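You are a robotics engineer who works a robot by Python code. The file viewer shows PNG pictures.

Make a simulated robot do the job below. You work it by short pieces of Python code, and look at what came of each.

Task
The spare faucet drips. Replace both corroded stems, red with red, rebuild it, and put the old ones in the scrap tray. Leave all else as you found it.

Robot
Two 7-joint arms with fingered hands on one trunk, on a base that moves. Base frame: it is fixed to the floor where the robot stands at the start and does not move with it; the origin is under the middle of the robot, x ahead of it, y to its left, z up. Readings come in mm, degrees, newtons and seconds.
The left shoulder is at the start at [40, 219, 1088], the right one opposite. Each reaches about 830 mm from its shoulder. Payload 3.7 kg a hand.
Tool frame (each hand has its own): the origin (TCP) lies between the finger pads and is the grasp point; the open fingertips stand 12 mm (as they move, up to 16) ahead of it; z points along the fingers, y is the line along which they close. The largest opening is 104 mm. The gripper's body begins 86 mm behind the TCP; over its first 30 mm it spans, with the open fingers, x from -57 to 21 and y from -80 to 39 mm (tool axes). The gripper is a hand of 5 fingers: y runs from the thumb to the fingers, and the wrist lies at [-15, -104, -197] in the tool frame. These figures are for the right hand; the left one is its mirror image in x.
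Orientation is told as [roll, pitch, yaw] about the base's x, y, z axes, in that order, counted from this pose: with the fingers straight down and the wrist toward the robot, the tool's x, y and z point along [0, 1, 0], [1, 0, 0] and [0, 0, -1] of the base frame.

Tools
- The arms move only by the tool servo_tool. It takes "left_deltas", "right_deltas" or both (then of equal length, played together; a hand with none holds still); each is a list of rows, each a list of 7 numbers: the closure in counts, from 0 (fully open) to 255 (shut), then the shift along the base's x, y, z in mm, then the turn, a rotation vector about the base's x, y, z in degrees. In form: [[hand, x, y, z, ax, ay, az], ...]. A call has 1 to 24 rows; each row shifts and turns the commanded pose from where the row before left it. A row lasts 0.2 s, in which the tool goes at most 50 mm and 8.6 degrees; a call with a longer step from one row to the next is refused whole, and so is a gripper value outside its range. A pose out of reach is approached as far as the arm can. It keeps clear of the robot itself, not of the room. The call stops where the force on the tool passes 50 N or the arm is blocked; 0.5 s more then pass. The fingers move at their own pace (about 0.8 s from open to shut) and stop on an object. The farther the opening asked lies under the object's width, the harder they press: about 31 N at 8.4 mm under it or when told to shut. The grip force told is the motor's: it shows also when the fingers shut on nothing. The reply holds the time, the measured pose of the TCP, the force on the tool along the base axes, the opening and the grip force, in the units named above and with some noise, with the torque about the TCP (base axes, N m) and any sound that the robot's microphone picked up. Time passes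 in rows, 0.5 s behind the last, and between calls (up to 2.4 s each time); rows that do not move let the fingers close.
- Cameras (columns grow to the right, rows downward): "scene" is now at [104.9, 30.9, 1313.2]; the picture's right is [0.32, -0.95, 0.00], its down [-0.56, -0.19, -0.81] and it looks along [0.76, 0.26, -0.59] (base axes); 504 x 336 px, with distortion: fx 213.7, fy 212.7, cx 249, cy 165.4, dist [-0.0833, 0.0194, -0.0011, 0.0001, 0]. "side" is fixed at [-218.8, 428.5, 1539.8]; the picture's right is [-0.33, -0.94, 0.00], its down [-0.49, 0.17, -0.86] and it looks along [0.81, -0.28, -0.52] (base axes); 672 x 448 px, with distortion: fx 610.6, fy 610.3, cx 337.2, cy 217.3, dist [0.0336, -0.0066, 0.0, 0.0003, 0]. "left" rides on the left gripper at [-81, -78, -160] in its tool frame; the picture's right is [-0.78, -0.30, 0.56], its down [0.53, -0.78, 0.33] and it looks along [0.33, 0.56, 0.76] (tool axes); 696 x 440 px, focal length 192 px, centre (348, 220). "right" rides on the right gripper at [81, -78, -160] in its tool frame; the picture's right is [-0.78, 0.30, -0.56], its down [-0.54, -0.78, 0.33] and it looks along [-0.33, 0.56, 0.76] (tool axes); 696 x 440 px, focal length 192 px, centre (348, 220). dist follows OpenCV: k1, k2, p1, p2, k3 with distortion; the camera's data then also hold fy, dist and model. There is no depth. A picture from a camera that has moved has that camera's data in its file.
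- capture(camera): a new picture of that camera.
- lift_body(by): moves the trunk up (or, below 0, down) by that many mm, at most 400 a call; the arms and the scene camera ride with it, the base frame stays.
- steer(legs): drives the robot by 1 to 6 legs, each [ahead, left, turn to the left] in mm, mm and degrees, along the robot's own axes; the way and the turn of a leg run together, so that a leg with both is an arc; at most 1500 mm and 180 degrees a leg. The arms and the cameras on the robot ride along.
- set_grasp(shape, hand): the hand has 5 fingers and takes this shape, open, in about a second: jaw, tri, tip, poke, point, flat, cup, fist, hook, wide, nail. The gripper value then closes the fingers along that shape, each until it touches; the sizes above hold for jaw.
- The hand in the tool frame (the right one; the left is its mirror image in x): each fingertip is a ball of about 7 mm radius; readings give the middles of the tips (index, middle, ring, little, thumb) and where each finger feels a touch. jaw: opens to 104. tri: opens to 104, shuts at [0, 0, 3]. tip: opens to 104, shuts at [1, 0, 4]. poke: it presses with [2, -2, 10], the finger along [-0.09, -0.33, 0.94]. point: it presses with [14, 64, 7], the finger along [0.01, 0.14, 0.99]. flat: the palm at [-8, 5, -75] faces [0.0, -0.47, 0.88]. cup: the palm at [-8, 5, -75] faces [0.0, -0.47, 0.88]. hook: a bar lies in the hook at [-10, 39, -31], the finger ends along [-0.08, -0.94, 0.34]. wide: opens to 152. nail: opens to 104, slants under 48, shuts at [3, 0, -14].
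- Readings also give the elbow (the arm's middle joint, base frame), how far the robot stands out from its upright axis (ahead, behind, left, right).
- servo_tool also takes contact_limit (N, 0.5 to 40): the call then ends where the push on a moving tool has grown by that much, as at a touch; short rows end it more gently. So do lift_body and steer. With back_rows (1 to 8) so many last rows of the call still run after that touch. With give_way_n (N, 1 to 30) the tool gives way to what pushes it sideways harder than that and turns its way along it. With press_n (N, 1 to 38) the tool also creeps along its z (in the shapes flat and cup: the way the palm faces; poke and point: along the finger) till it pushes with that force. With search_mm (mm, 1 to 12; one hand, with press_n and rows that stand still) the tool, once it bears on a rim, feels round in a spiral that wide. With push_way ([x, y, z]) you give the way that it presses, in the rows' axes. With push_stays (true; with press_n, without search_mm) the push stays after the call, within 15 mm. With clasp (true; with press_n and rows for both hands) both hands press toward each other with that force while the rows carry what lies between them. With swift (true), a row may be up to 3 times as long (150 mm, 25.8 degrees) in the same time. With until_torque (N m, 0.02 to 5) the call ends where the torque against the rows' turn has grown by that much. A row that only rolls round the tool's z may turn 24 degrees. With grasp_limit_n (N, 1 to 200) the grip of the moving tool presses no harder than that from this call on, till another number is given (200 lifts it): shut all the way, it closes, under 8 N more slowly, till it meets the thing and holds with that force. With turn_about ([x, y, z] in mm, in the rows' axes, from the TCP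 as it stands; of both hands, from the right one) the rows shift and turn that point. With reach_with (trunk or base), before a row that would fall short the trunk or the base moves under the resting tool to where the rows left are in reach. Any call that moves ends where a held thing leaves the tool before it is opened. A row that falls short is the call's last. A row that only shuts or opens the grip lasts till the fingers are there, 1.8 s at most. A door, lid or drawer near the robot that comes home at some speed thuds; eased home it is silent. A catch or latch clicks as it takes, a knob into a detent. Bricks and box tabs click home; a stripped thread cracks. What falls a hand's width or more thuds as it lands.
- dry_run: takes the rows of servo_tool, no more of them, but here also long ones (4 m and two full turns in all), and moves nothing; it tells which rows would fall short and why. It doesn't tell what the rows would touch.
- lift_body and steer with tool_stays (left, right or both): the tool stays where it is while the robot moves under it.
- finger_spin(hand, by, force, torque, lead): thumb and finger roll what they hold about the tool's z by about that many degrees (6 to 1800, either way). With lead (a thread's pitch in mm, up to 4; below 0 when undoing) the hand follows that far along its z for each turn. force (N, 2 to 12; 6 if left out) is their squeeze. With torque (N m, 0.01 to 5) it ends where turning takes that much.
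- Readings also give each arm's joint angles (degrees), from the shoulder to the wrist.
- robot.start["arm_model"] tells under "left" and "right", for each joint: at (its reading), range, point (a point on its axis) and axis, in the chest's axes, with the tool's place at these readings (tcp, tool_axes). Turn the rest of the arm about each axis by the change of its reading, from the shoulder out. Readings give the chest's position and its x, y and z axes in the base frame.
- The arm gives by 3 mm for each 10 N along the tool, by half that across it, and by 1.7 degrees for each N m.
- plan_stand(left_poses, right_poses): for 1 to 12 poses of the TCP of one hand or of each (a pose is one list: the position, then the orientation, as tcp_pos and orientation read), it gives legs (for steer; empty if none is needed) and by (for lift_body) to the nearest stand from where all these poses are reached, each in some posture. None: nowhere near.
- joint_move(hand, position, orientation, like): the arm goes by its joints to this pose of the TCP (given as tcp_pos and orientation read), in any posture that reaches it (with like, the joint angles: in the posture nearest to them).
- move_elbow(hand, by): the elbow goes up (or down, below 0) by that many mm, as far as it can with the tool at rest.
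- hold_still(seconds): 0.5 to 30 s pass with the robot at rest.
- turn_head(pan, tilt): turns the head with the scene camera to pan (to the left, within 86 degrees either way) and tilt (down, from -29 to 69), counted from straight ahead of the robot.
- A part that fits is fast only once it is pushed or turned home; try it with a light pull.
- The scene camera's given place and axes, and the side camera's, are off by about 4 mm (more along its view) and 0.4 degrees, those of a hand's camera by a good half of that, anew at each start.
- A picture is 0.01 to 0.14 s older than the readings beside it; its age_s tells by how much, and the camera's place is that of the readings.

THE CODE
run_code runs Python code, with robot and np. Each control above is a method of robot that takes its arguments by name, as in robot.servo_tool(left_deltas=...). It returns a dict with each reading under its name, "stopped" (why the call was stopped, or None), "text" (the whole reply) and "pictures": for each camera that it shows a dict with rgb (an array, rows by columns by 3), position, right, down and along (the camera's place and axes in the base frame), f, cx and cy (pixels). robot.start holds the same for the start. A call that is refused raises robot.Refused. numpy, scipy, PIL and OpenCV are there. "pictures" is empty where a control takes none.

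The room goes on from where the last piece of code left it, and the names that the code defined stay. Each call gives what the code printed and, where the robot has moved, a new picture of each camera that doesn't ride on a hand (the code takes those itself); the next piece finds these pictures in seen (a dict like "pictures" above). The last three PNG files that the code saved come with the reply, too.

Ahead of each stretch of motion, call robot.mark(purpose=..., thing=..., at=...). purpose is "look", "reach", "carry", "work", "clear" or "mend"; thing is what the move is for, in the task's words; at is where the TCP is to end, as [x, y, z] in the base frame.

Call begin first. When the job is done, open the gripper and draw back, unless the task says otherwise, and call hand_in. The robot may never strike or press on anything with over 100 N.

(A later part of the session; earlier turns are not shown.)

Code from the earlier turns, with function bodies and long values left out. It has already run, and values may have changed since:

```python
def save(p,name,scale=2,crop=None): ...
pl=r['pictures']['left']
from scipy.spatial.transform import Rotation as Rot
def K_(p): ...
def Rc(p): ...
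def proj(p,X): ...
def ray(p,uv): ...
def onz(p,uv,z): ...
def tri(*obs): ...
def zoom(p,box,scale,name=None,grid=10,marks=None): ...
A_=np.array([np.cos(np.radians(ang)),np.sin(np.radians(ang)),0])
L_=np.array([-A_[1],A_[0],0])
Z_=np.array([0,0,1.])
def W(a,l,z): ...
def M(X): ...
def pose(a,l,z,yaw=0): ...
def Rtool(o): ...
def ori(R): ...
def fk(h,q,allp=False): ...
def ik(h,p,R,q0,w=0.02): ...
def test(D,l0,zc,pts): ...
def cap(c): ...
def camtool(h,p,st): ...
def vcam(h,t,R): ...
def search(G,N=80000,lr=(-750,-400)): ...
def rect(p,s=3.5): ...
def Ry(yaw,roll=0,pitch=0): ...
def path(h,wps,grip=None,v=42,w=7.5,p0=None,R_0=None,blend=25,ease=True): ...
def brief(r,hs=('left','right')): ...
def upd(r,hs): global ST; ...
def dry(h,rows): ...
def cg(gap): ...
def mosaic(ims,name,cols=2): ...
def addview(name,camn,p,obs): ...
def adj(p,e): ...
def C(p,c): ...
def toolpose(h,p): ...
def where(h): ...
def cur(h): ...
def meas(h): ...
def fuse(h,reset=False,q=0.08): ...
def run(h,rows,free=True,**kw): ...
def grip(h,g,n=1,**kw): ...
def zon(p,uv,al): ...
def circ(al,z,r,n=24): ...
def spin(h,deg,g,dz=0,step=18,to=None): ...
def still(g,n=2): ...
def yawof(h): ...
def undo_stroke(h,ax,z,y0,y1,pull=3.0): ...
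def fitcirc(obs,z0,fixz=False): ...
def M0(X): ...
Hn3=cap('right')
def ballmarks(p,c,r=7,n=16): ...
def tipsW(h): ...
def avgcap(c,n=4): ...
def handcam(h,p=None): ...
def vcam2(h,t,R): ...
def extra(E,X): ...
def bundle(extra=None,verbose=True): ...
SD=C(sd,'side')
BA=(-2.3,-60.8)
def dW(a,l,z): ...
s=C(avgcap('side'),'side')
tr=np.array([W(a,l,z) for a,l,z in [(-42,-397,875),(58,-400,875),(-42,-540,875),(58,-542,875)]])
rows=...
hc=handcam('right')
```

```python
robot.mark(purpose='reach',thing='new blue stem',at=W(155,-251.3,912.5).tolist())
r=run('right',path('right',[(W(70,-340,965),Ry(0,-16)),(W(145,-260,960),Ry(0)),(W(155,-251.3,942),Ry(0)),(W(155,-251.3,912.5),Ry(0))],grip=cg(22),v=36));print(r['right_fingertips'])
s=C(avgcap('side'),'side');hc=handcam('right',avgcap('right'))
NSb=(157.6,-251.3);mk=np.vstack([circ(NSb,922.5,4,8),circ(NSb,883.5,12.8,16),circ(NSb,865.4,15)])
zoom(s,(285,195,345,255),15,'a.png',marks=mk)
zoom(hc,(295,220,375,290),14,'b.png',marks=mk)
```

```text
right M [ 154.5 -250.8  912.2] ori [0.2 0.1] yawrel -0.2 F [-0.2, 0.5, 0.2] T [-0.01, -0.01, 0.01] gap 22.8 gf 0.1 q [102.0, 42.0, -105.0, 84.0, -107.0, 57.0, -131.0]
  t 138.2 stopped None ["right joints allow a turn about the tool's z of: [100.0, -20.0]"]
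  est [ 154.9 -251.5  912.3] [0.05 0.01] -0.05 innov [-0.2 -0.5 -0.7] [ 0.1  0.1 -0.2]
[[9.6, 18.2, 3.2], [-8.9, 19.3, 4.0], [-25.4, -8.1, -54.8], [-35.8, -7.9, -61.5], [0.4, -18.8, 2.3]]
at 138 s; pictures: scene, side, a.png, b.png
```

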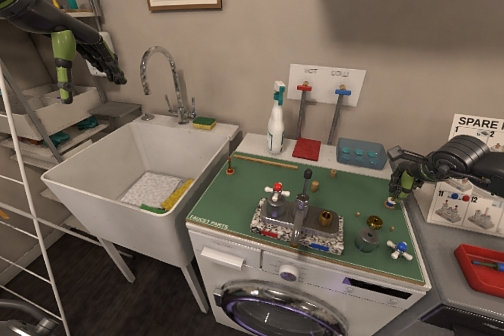

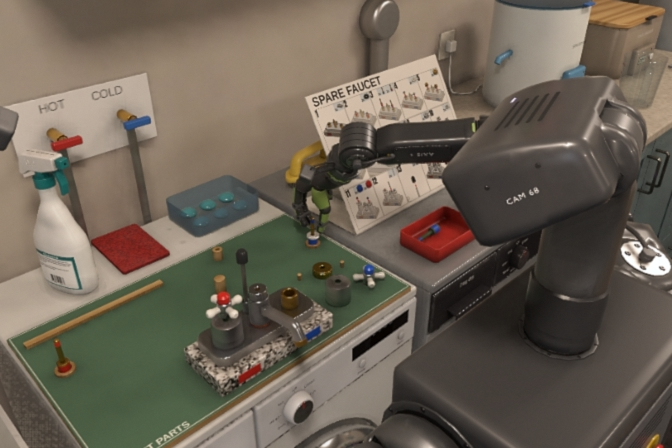

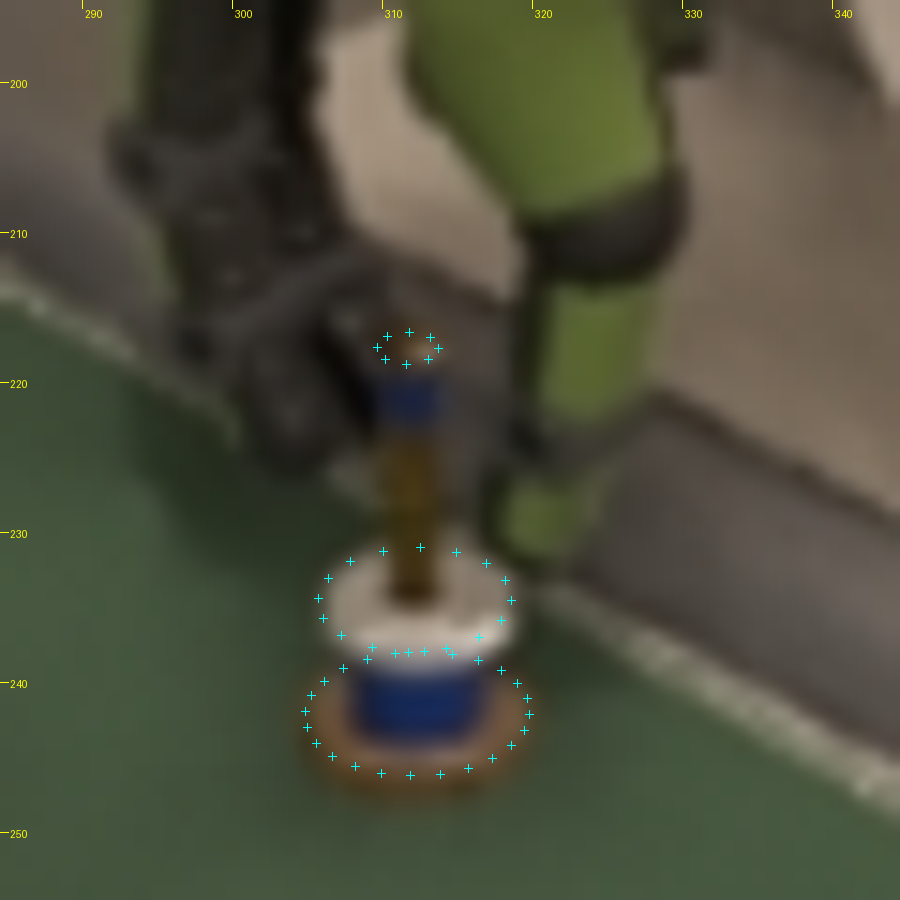

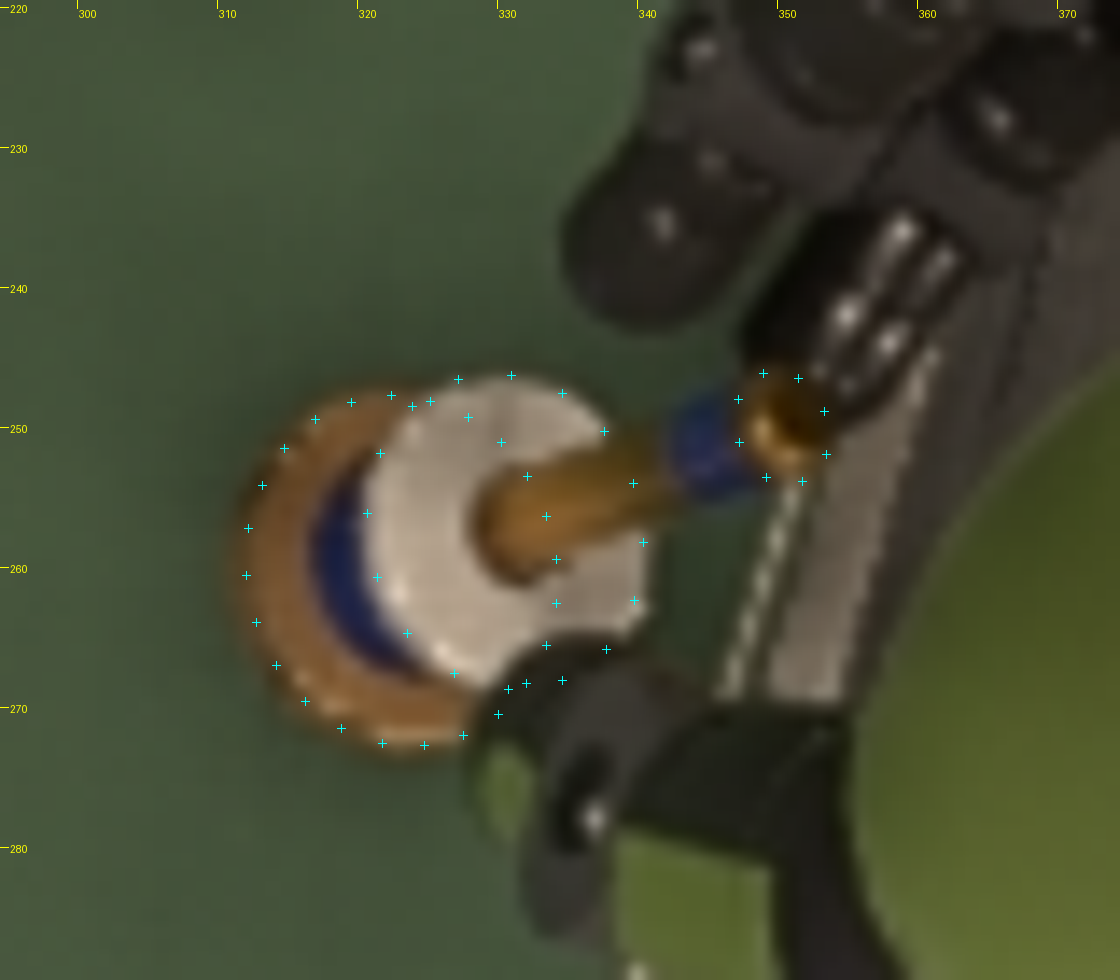

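```python
r=grip('right',255,n=2,grasp_limit_n=6);print(r['right_fingertips'])
Ha=cap('right')
robot.mark(purpose='carry',thing='new blue stem',at=W(*BA,966).tolist())
tgt=W(*BA,0)-Ry(15)@np.array([0,2.8,0]);mt=M0(tgt)
rows=[[255,0,0,d,0,0,0] for d in (2,5,10)]
t,R=cur('right');p0=t+[0,0,17]
rows+=path('right',[(W(145,-240,975),Ry(1)),(W(25,-100,1008),Ry(13)),(W(mt[0],mt[1],1006),Ry(15)),(W(mt[0],mt[1],994),Ry(15))],p0=p0,R_0=R,v=32)
r=run('right',rows);print(r['right_fingertips'])
s=C(avgcap('side'),'side');hc=handcam('right',avgcap('right'))
mk=np.vstack([circ(BA,934.7,10,16),circ(BA,934.7,13.2,16),circ(BA,942,9,16),circ(BA,1004,4,8)])
zoom(s,(255,235,325,315),13,'a.png',marks=mk)
zoom(hc,(295,220,375,290),14,'b.png',marks=mk)
zoom(Ha,(295,220,375,290),10,'c.png')
```

```text
right M [ 154.7 -250.8  912. ] ori [0.1 0.1] yawrel -0.2 F [-0.2, 0.2, -0.2] T [-0.01, -0.04, 0.01] gap 0.4 gf 5.9 q [102.0, 42.0, -105.0, 84.0, -107.0, 57.0, -131.0]
  t 140.1 stopped None ['left_mean force: [-0.02, -0.03, 0.02]', 'right_mean force: [0.04, 0.14, -0.03]', 'right_touch: [[5.5, 4.1, 3.8], [-3.3, 4.1, 3.9], -, -, [-0.1, -1.9, 3.3]]', "right joints allow a turn about the tool's z of: [100.0, -20.0]"]
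  cmd [ 154.9 -251.5  912.3] meas [ 155.  -251.8  911.7]
[[8.3, 5.6, 3.7], [-8.4, 4.0, 2.8], [-24.9, -7.4, -62.0], [-35.7, -8.3, -68.6], [-1.3, -7.0, 2.3]]
right M [ -4.1 -59.8 993.4] ori [0.1 0.1] yawrel 15.0 F [-0.1, 0.6, 0.2] T [0.01, 0.0, -0.02] gap 0.5 gf 5.7 q [116.0, 31.0, -100.0, 113.0, -103.0, 71.0, -108.0]
  t 143.4 stopped None ['right_touch: [[5.2, 5.7, 3.2], [-3.5, 4.8, 1.6], -, -, [-0.3, 0.2, 3.4]]', "right joints allow a turn about the tool's z of: [320.0, -40.0]"]
  est [ -4.8 -61.3 993.8] [-0.02  0.01] 15.0 innov [ 0.6  0.8 -0.7] [-0.1 -0.   0. ]
[[8.3, 5.6, 3.7], [-8.3, 3.6, 2.0], [-24.3, -4.7, -65.1], [-36.7, -5.3, -71.1], [-0.7, -6.1, 2.0]]
at 143 s; pictures: scene, side, a.png, b.png, c.png
```

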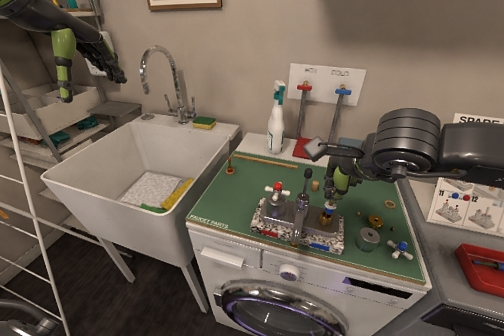

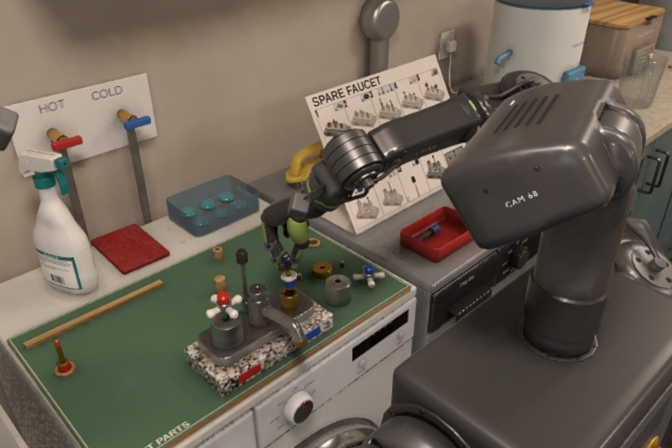

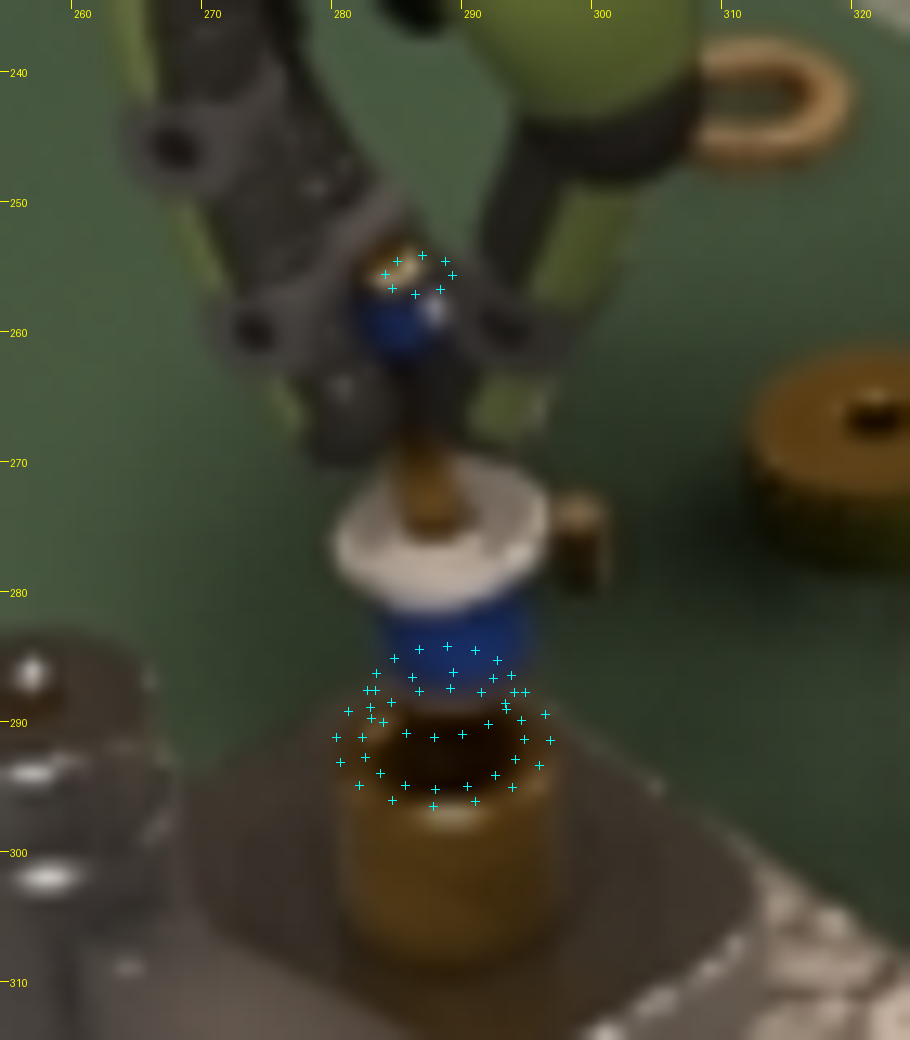

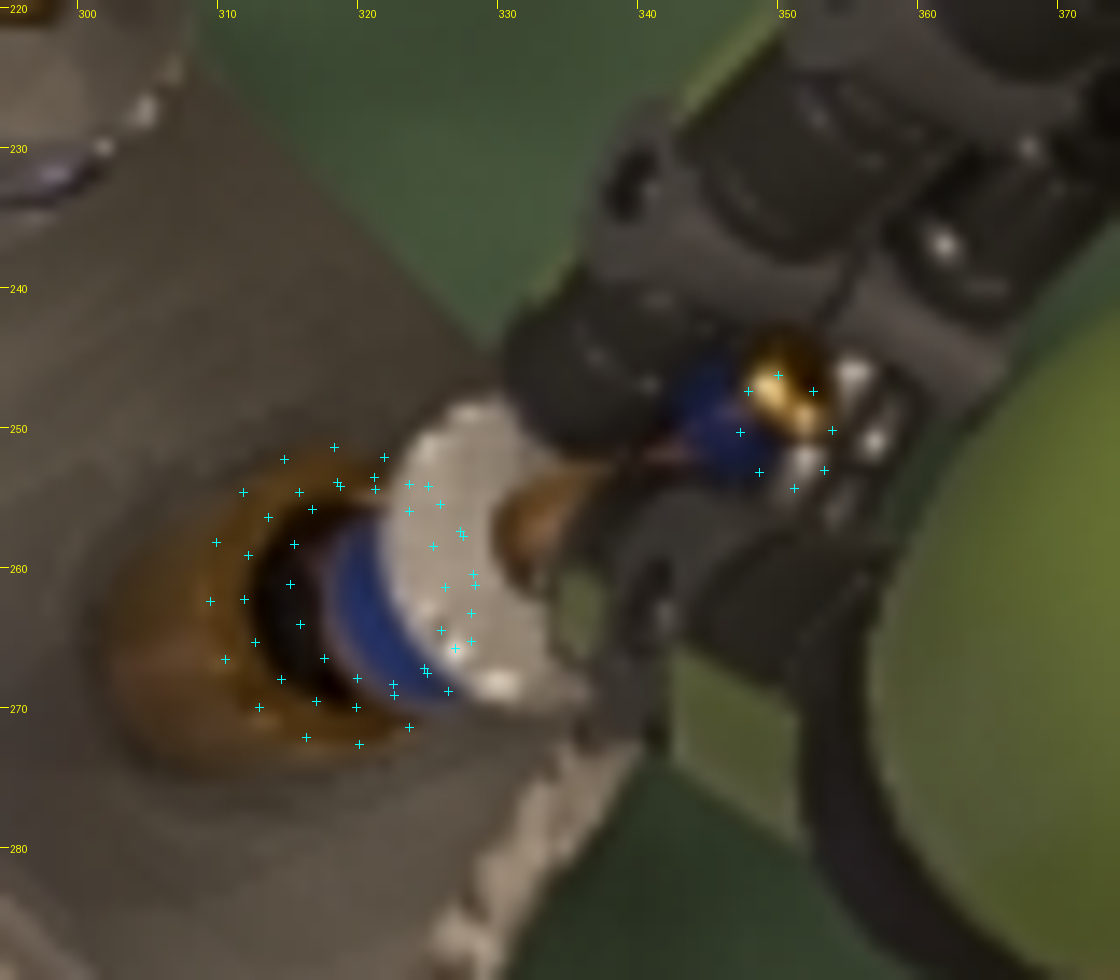

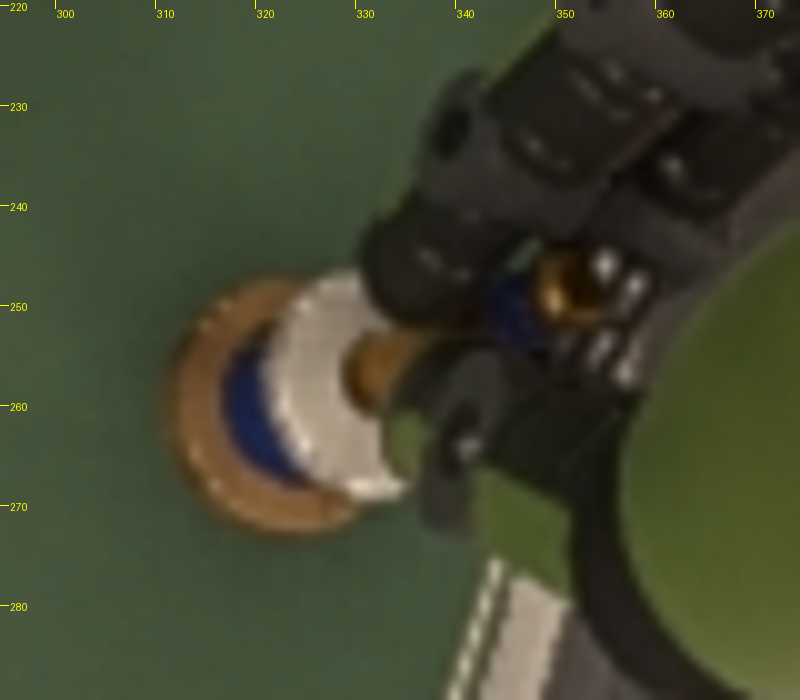

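```python
tp,e=tri((hc,(350.7,246.2)),(s,(284.7,254.7)));print('top',M(tp),e)
wc,e=tri((hc,(332.2,258.8)),(s,(288.3,274.6)));print('washer',M(wc),e)
ax=(tp-wc)/np.linalg.norm(tp-wc);print(np.linalg.norm(tp-wc),np.degrees([ax@A_,ax@L_]))
def circ3(c,ax,r,n=16):
    e1=np.cross(ax,A_);e1/=np.linalg.norm(e1);e2=np.cross(ax,e1)
    return np.array([c+r*(np.cos(t)*e1+np.sin(t)*e2) for t in np.linspace(0,2*np.pi,n,endpoint=False)])
ft=tp-ax*61.5;print('foot',M(ft))
mk=np.vstack([circ3(tp,ax,4,8),circ3(wc,ax,12.8),circ3(ft,ax,9)])
zoom(s,(270,245,310,300),18,'a.png',marks=mk)
zoom(hc,(305,235,365,280),18,'b.png',marks=mk)
```

```text
top [  -1.2  -57.5 1006.9] [[-0.0, 0.3], [-0.2, -0.0]]
washer [ -3.9 -61.3 968.4] [[-0.0, -0.5], [0.3, 0.0]]
38.78427516404039 [3.99837625 5.65334114]
foot [ -5.5 -63.5 945.9]
at 143 s; pictures: a.png, b.png
```

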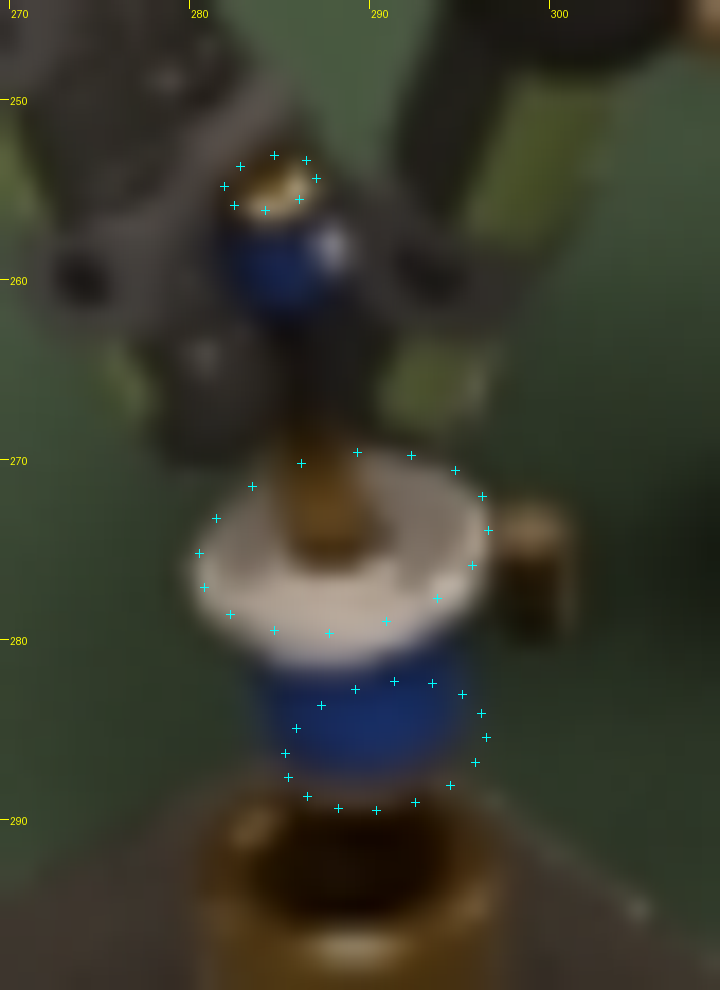

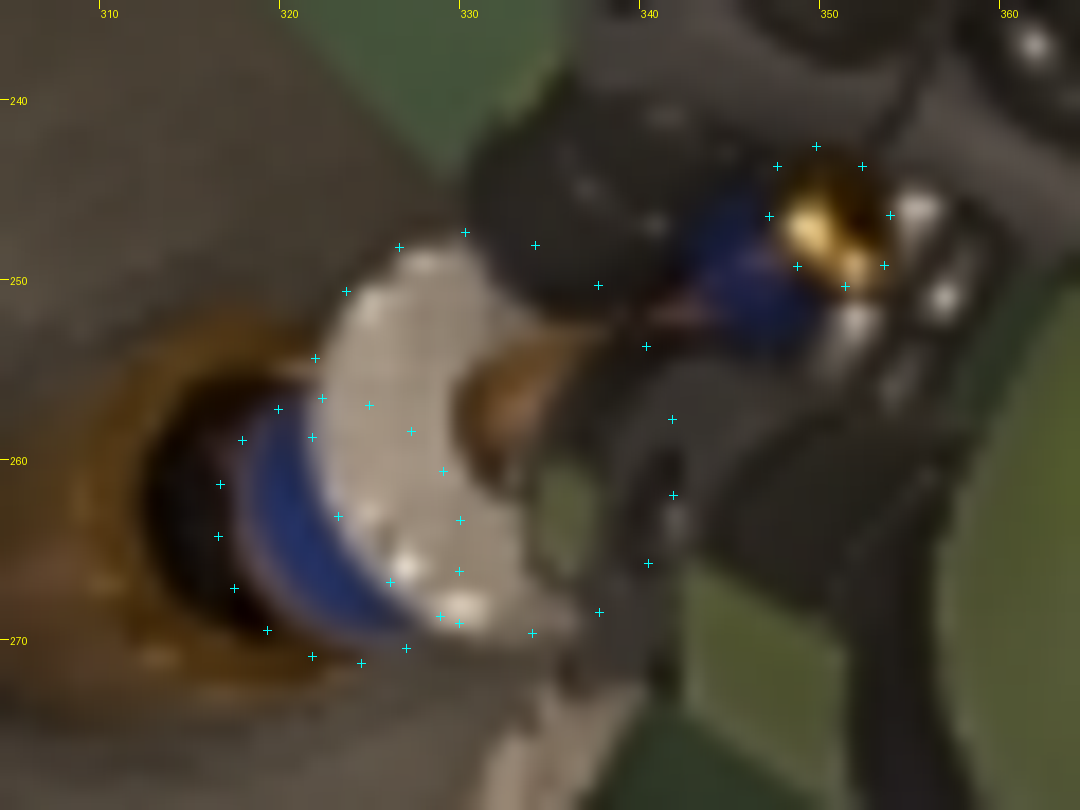

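```python
def align(h,pt,ax,target):
    """new TCP pose that puts the held point pt at target with axis ax vertical"""
    t,R=cur(h);ax=ax/np.linalg.norm(ax);v=np.cross(ax,Z_);Rr=Rot.from_rotvec(v/max(np.linalg.norm(v),1e-9)*np.arcsin(np.linalg.norm(v))).as_matrix()
    return target+Rr@(t-pt),Rr@R
ft=W(-3.9,-62.7,946)
p,R=align('right',ft,tp-ft,W(-2.5,-60.8,938.5))
print(M(p),ori(R))
r=run('right',path('right',[(p,R)],v=4,w=2.5));print(r['right_fingertips'])
s=C(avgcap('side'),'side');hc=handcam('right',avgcap('right'))
mk=np.vstack([circ(BA,934.7,10,16),circ(BA,938.5,9,16),circ(BA,1000,4,8)])
zoom(s,(270,245,310,310),16,'a.png',marks=mk)
zoom(hc,(305,235,365,280),18,'b.png',marks=mk)
```

```text
[ -5.5 -63.4 986.1] [ 4.05262294 -3.73169528 39.0703332 ]
right M [ -6.2 -63.5 986.7] ori [ 4.2 -3.9] yawrel 14.8 F [0.0, -0.5, -0.6] T [-0.01, -0.02, 0.0] gap 0.5 gf 5.6 q [114.0, 35.0, -100.0, 118.0, -109.0, 67.0, -104.0]
  t 144.5 stopped None ['right_touch: [[4.8, 5.0, 3.8], [-2.8, 3.5, 1.7], -, -, [0.4, 0.3, 2.5]]', "right joints allow a turn about the tool's z of: [320.0, -40.0]"]
  est [ -5.6 -63.4 986.3] [ 4.1 -3.8] 14.84 innov [-0.1  0.1  0.5] [ 0.2 -0.1 -0.1]
[[8.3, 5.6, 3.7], [-8.3, 3.6, 2.0], [-24.3, -4.7, -65.1], [-36.7, -5.3, -71.1], [-0.7, -6.1, 2.0]]
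at 145 s; pictures: scene, side, a.png, b.png
```

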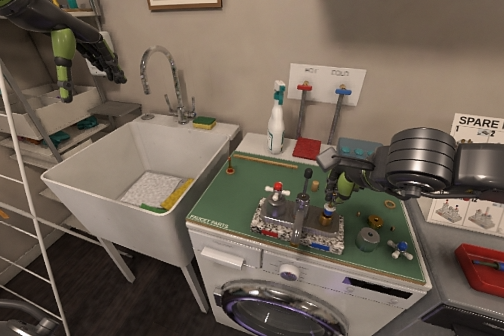

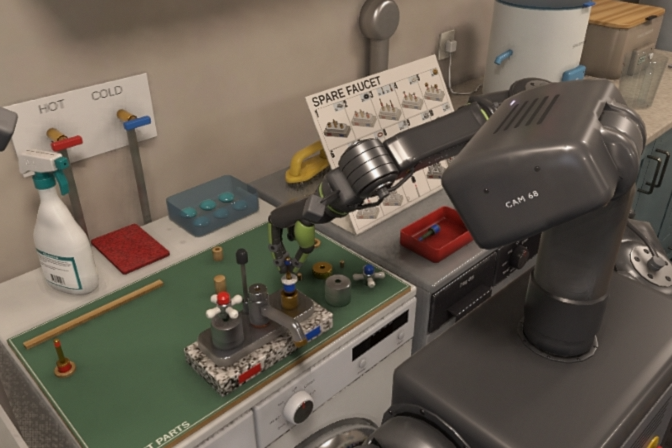

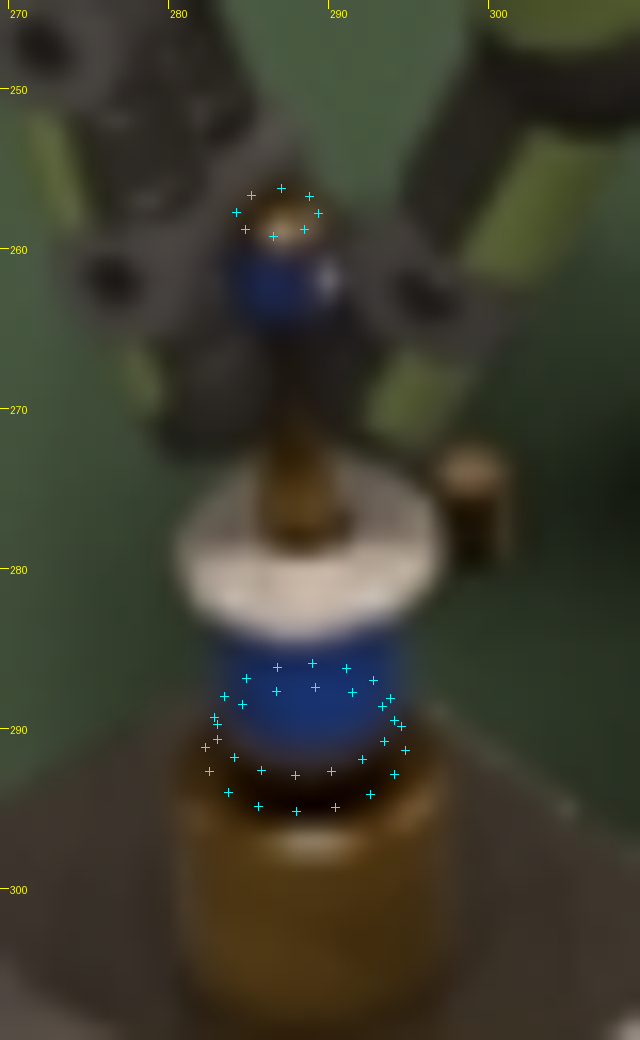

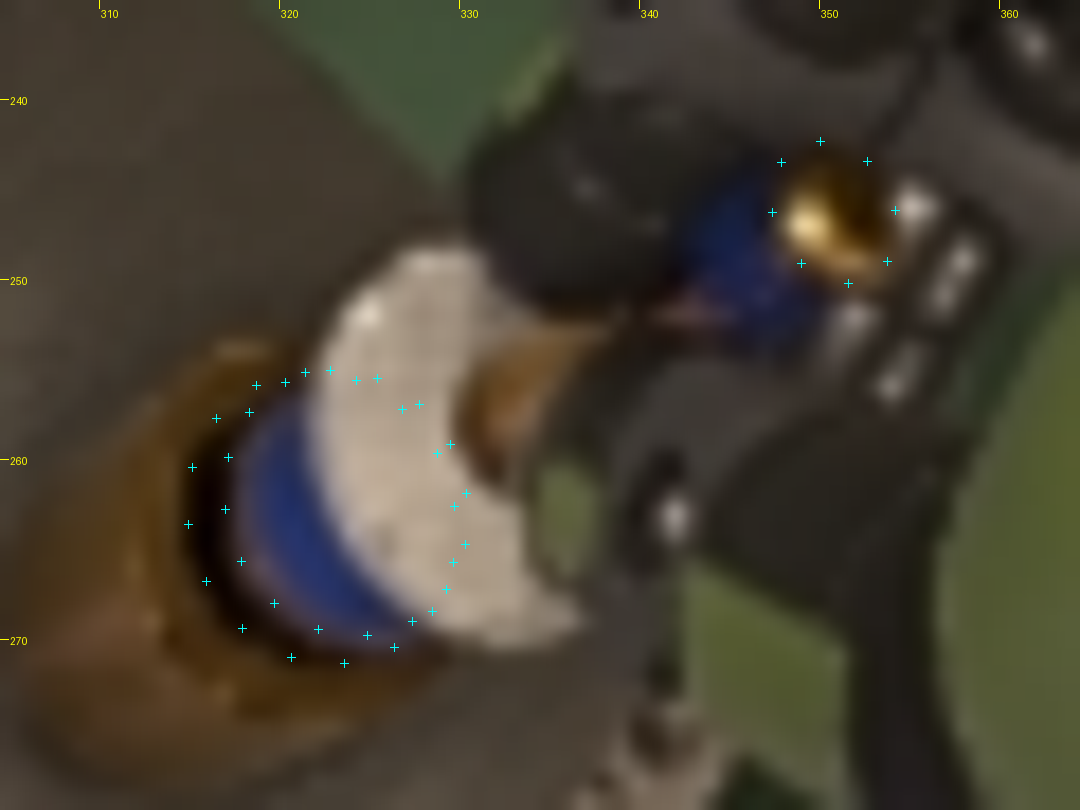

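```python
r=run('right',[[255,0,0,-1.5,0,0,0]]*5+[[255,0,0,-2.5,0,0,0]]*5+[[255,0,0,-1,0,0,0]]*9,contact_limit=3.5);print(r['right_fingertips'])
s=C(avgcap('side'),'side');hc=handcam('right',avgcap('right'))
mk=np.vstack([circ(BA,937.5,12.8,16),circ(BA,976,4,8)])
zoom(s,(270,250,310,315),16,'a.png',marks=mk)
zoom(hc,(305,235,365,280),18,'b.png',marks=mk)
```

```text
right M [ -6.3 -63.  964.2] ori [ 4.2 -3.9] yawrel 14.8 F [-1.8, -0.2, 1.3] T [0.01, 0.03, 0.02] gap 0.7 gf 5.9 q [111.0, 35.0, -101.0, 119.0, -113.0, 66.0, -102.0]
  t 148.4 stopped stopped in row 17 (right hand): the force on the tool changed by as much as was asked; the commanded pose now lies on the row's line, as far along as the tool got ['right_touch: [[5.6, 4.7, 3.9], [-2.9, 4.1, 2.3], -, -, [0.1, 0.5, 2.5]]', "right joints allow a turn about the tool's z of: [320.0, -40.0]", "stopped in row 17 (right hand): the force on the tool changed by as much as was asked; the commanded pose now lies on the row's line, as far along as the tool got"]
  est [ -6.1 -63.6 963.7] [ 4.1  -3.98] 14.81 innov [-0.5 -0.2  6.4] [ 0.1 -0.1 -0. ]
[[8.3, 5.6, 3.7], [-8.3, 3.6, 2.0], [-24.3, -4.7, -65.1], [-36.7, -5.3, -71.1], [-0.7, -6.1, 2.0]]
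at 148 s; pictures: scene, side, a.png, b.png
```

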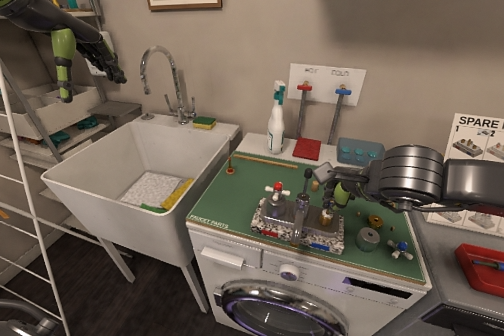

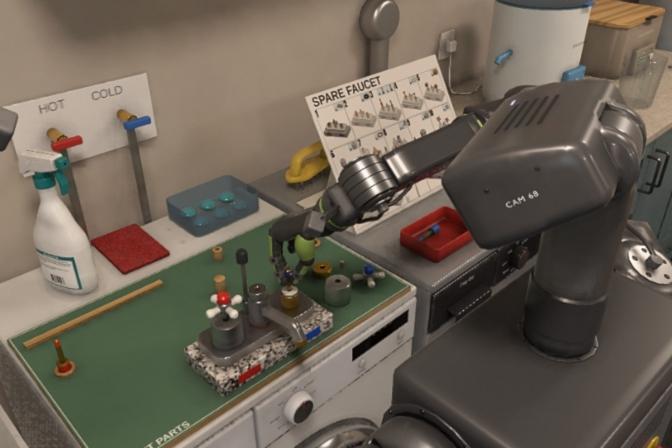

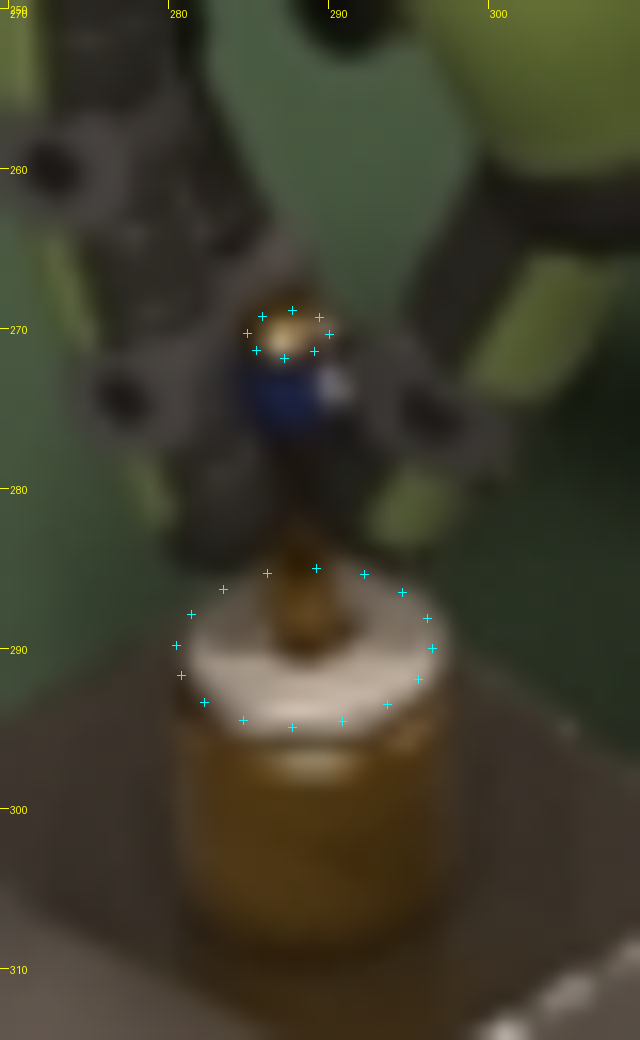

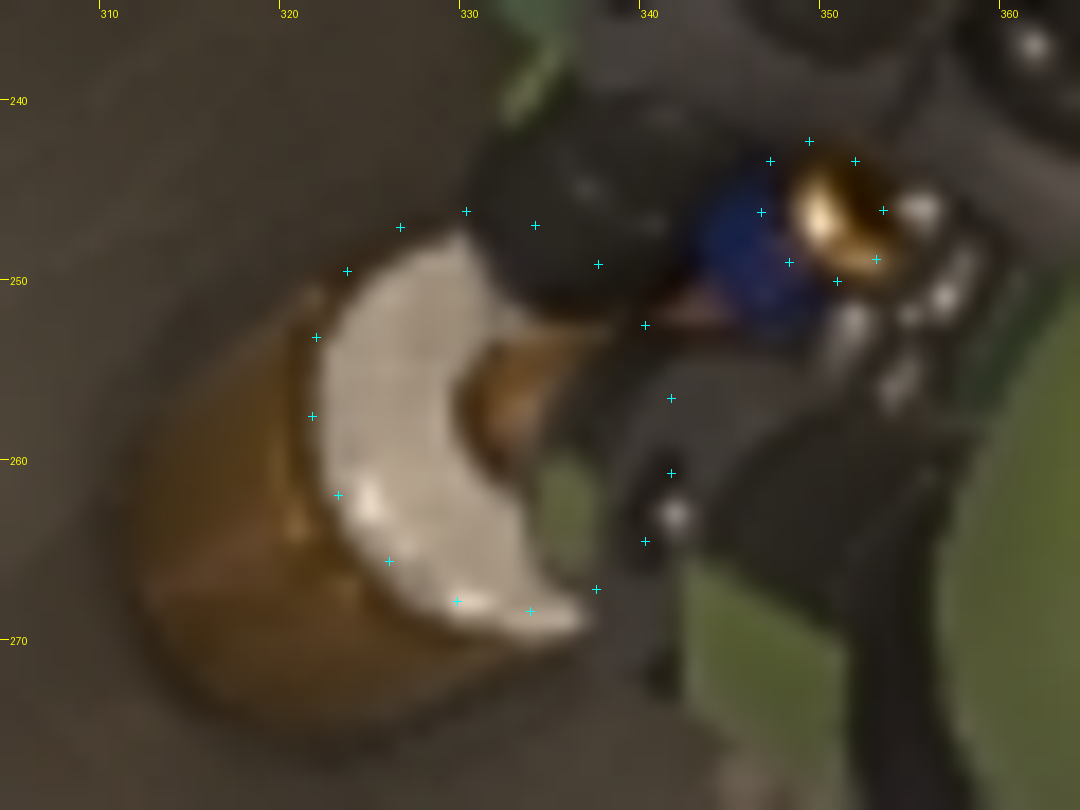

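```python
robot.mark(purpose='work',thing='new blue stem',at=W(-6,-63.5,962).tolist())
r=run('right',[[255,*dW(0.3,0.2,-1),0,0,0]]*3+still(255),free=False)
Ha=cap('right')
robot.mark(purpose='clear',thing='new blue stem',at=W(0,-110,1000).tolist())
r=run('right',[[255,0,0,2,0,0,0],[cg(12),0,0,0,0,0,0],[cg(24),0,0,0,0,0,0],[cg(26),0,0,8,0,0,0],[cg(26),0,0,18,0,0,0],[cg(26),0,0,8,0,0,0]],free=False);fuse('right',True)
s=C(avgcap('side'),'side');hc=handcam('right',avgcap('right'))
zoom(s,(270,250,310,315),16,'a.png',marks=mk)
mosaic([zoom(Ha,(305,235,365,280),12),zoom(hc,(295,235,355,280),12,marks=mk)],'b.png')
```

```text
right M [ -4.4 -61.5 962.2] ori [ 4.2 -4.2] yawrel 14.8 F [-1.6, -0.2, 5.5] T [0.0, 0.01, 0.01] gap 0.7 gf 6.3 q [111.0, 35.0, -101.0, 119.0, -113.0, 66.0, -102.0]
  t 149.5 stopped None ['left_mean force: [0.41, 0.3, 0.18]', 'right_mean force: [-1.8, -0.78, 4.95]', 'right_touch: [[4.8, 5.2, 3.0], [-3.3, 4.0, 2.5], -, -, [-0.4, -0.5, 3.2]]', "right joints allow a turn about the tool's z of: [320.0, -40.0]"]
  cmd [ -5.2 -63.  960.7] meas [ -4.5 -61.6 962.5]
right M [ -4.1 -62.2 995.3] ori [ 4.1 -3.8] yawrel 14.7 F [0.7, 0.0, -0.6] T [0.0, -0.01, -0.03] gap 25.4 gf 0.1 q [114.0, 35.0, -98.0, 117.0, -107.0, 68.0, -105.0]
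  t 152.0 stopped None ["right joints allow a turn about the tool's z of: [320.0, -40.0]"]
  cmd [ -5.2 -63.  996.7] meas [ -4.1 -62.  995.2]
  est [ -4.1 -62.  995.2] [ 4.11 -3.86] 14.75 innov [ 1.1  0.9 -1.5] [-0.1  0.1 -0.1]
at 152 s; pictures: scene, side, a.png, b.png
```

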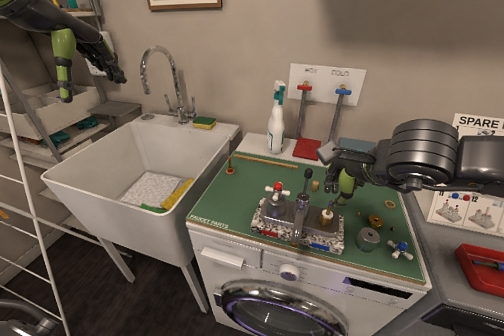

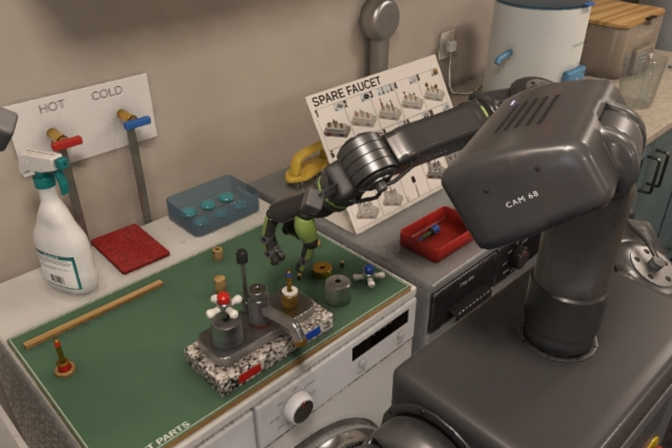

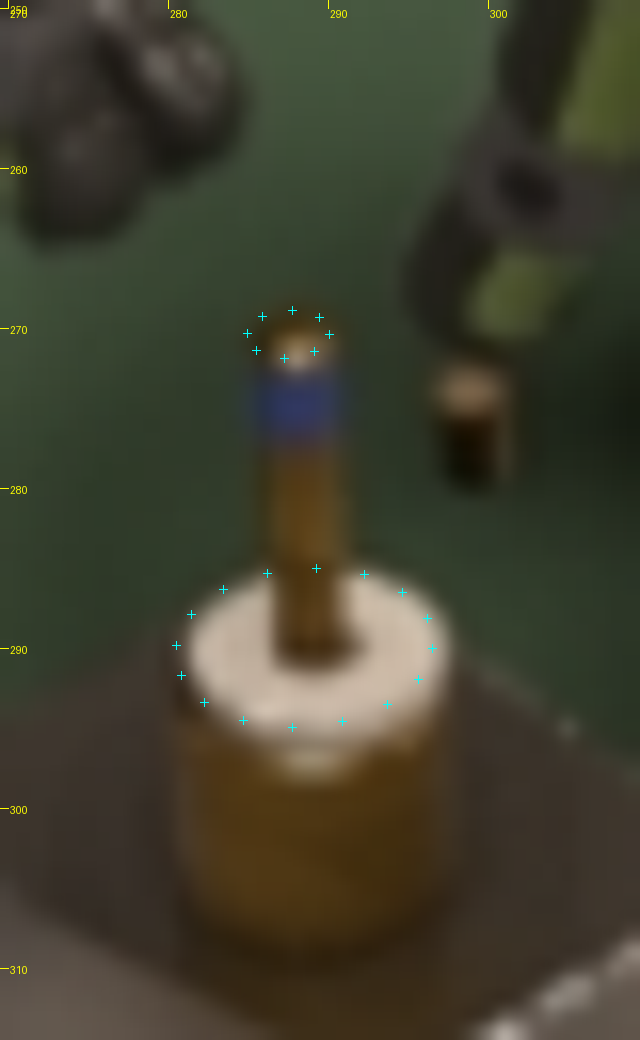

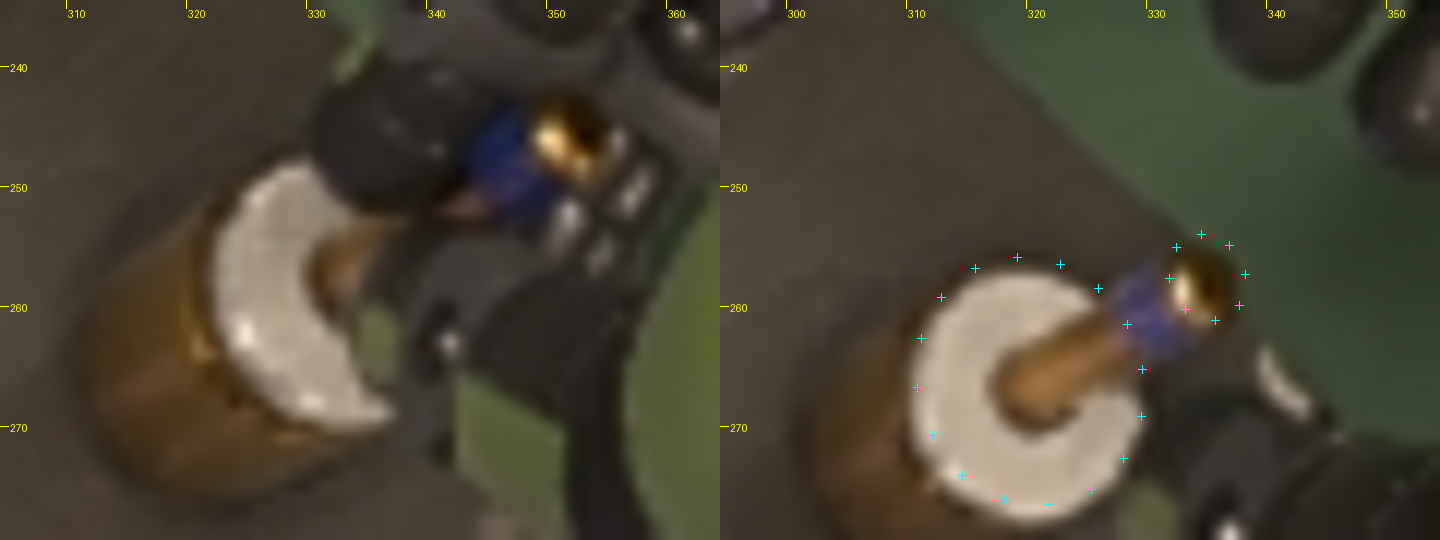

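```python
X,e=tri((C(Hn3,'right'),(328.8,259.3)),(SD,(321.8,266.4)));print(M(X),e)
BN=(71,-198.3)
robot.mark(purpose='reach',thing='blue packing nut',at=W(*BN,875).tolist())
r=run('right',path('right',[(W(15,-105,1000),Ry(17)),(W(62,-183,950),Ry(25)),(W(*BN,905),Ry(26)),(W(*BN,892),Ry(26))],grip=cg(43),v=38))
s=C(avgcap('side'),'side');hc=handcam('right',avgcap('right'))
mk=np.vstack([circ(BN,877,17.6),circ(BN,877,5,8),circ(BN,861.5,17.6)])
zoom(s,(295,235,350,290),16,'a.png',marks=mk)
zoom(hc,(300,225,370,295),14,'b.png',marks=mk)
```

```text
[  71.  -198.5  876.7] [[0.1, -0.2], [0.1, 0.1]]
right M [  72.1 -199.7  891.9] ori [0.1 0.2] yawrel 26.2 F [-0.2, -0.4, 0.4] T [-0.02, 0.01, 0.03] gap 41.1 gf 0.0 q [101.0, 50.0, -104.0, 102.0, -103.0, 50.0, -148.0]
  t 153.9 stopped None ["right joints allow a turn about the tool's z of: [180.0, -10.0]"]
  est [  71.6 -199.   892. ] [0.01 0.1 ] 26.09 innov [ 1.1 -1.3  0.1] [-0.1  0.1  0.2]
at 154 s; pictures: scene, side, a.png, b.png
```

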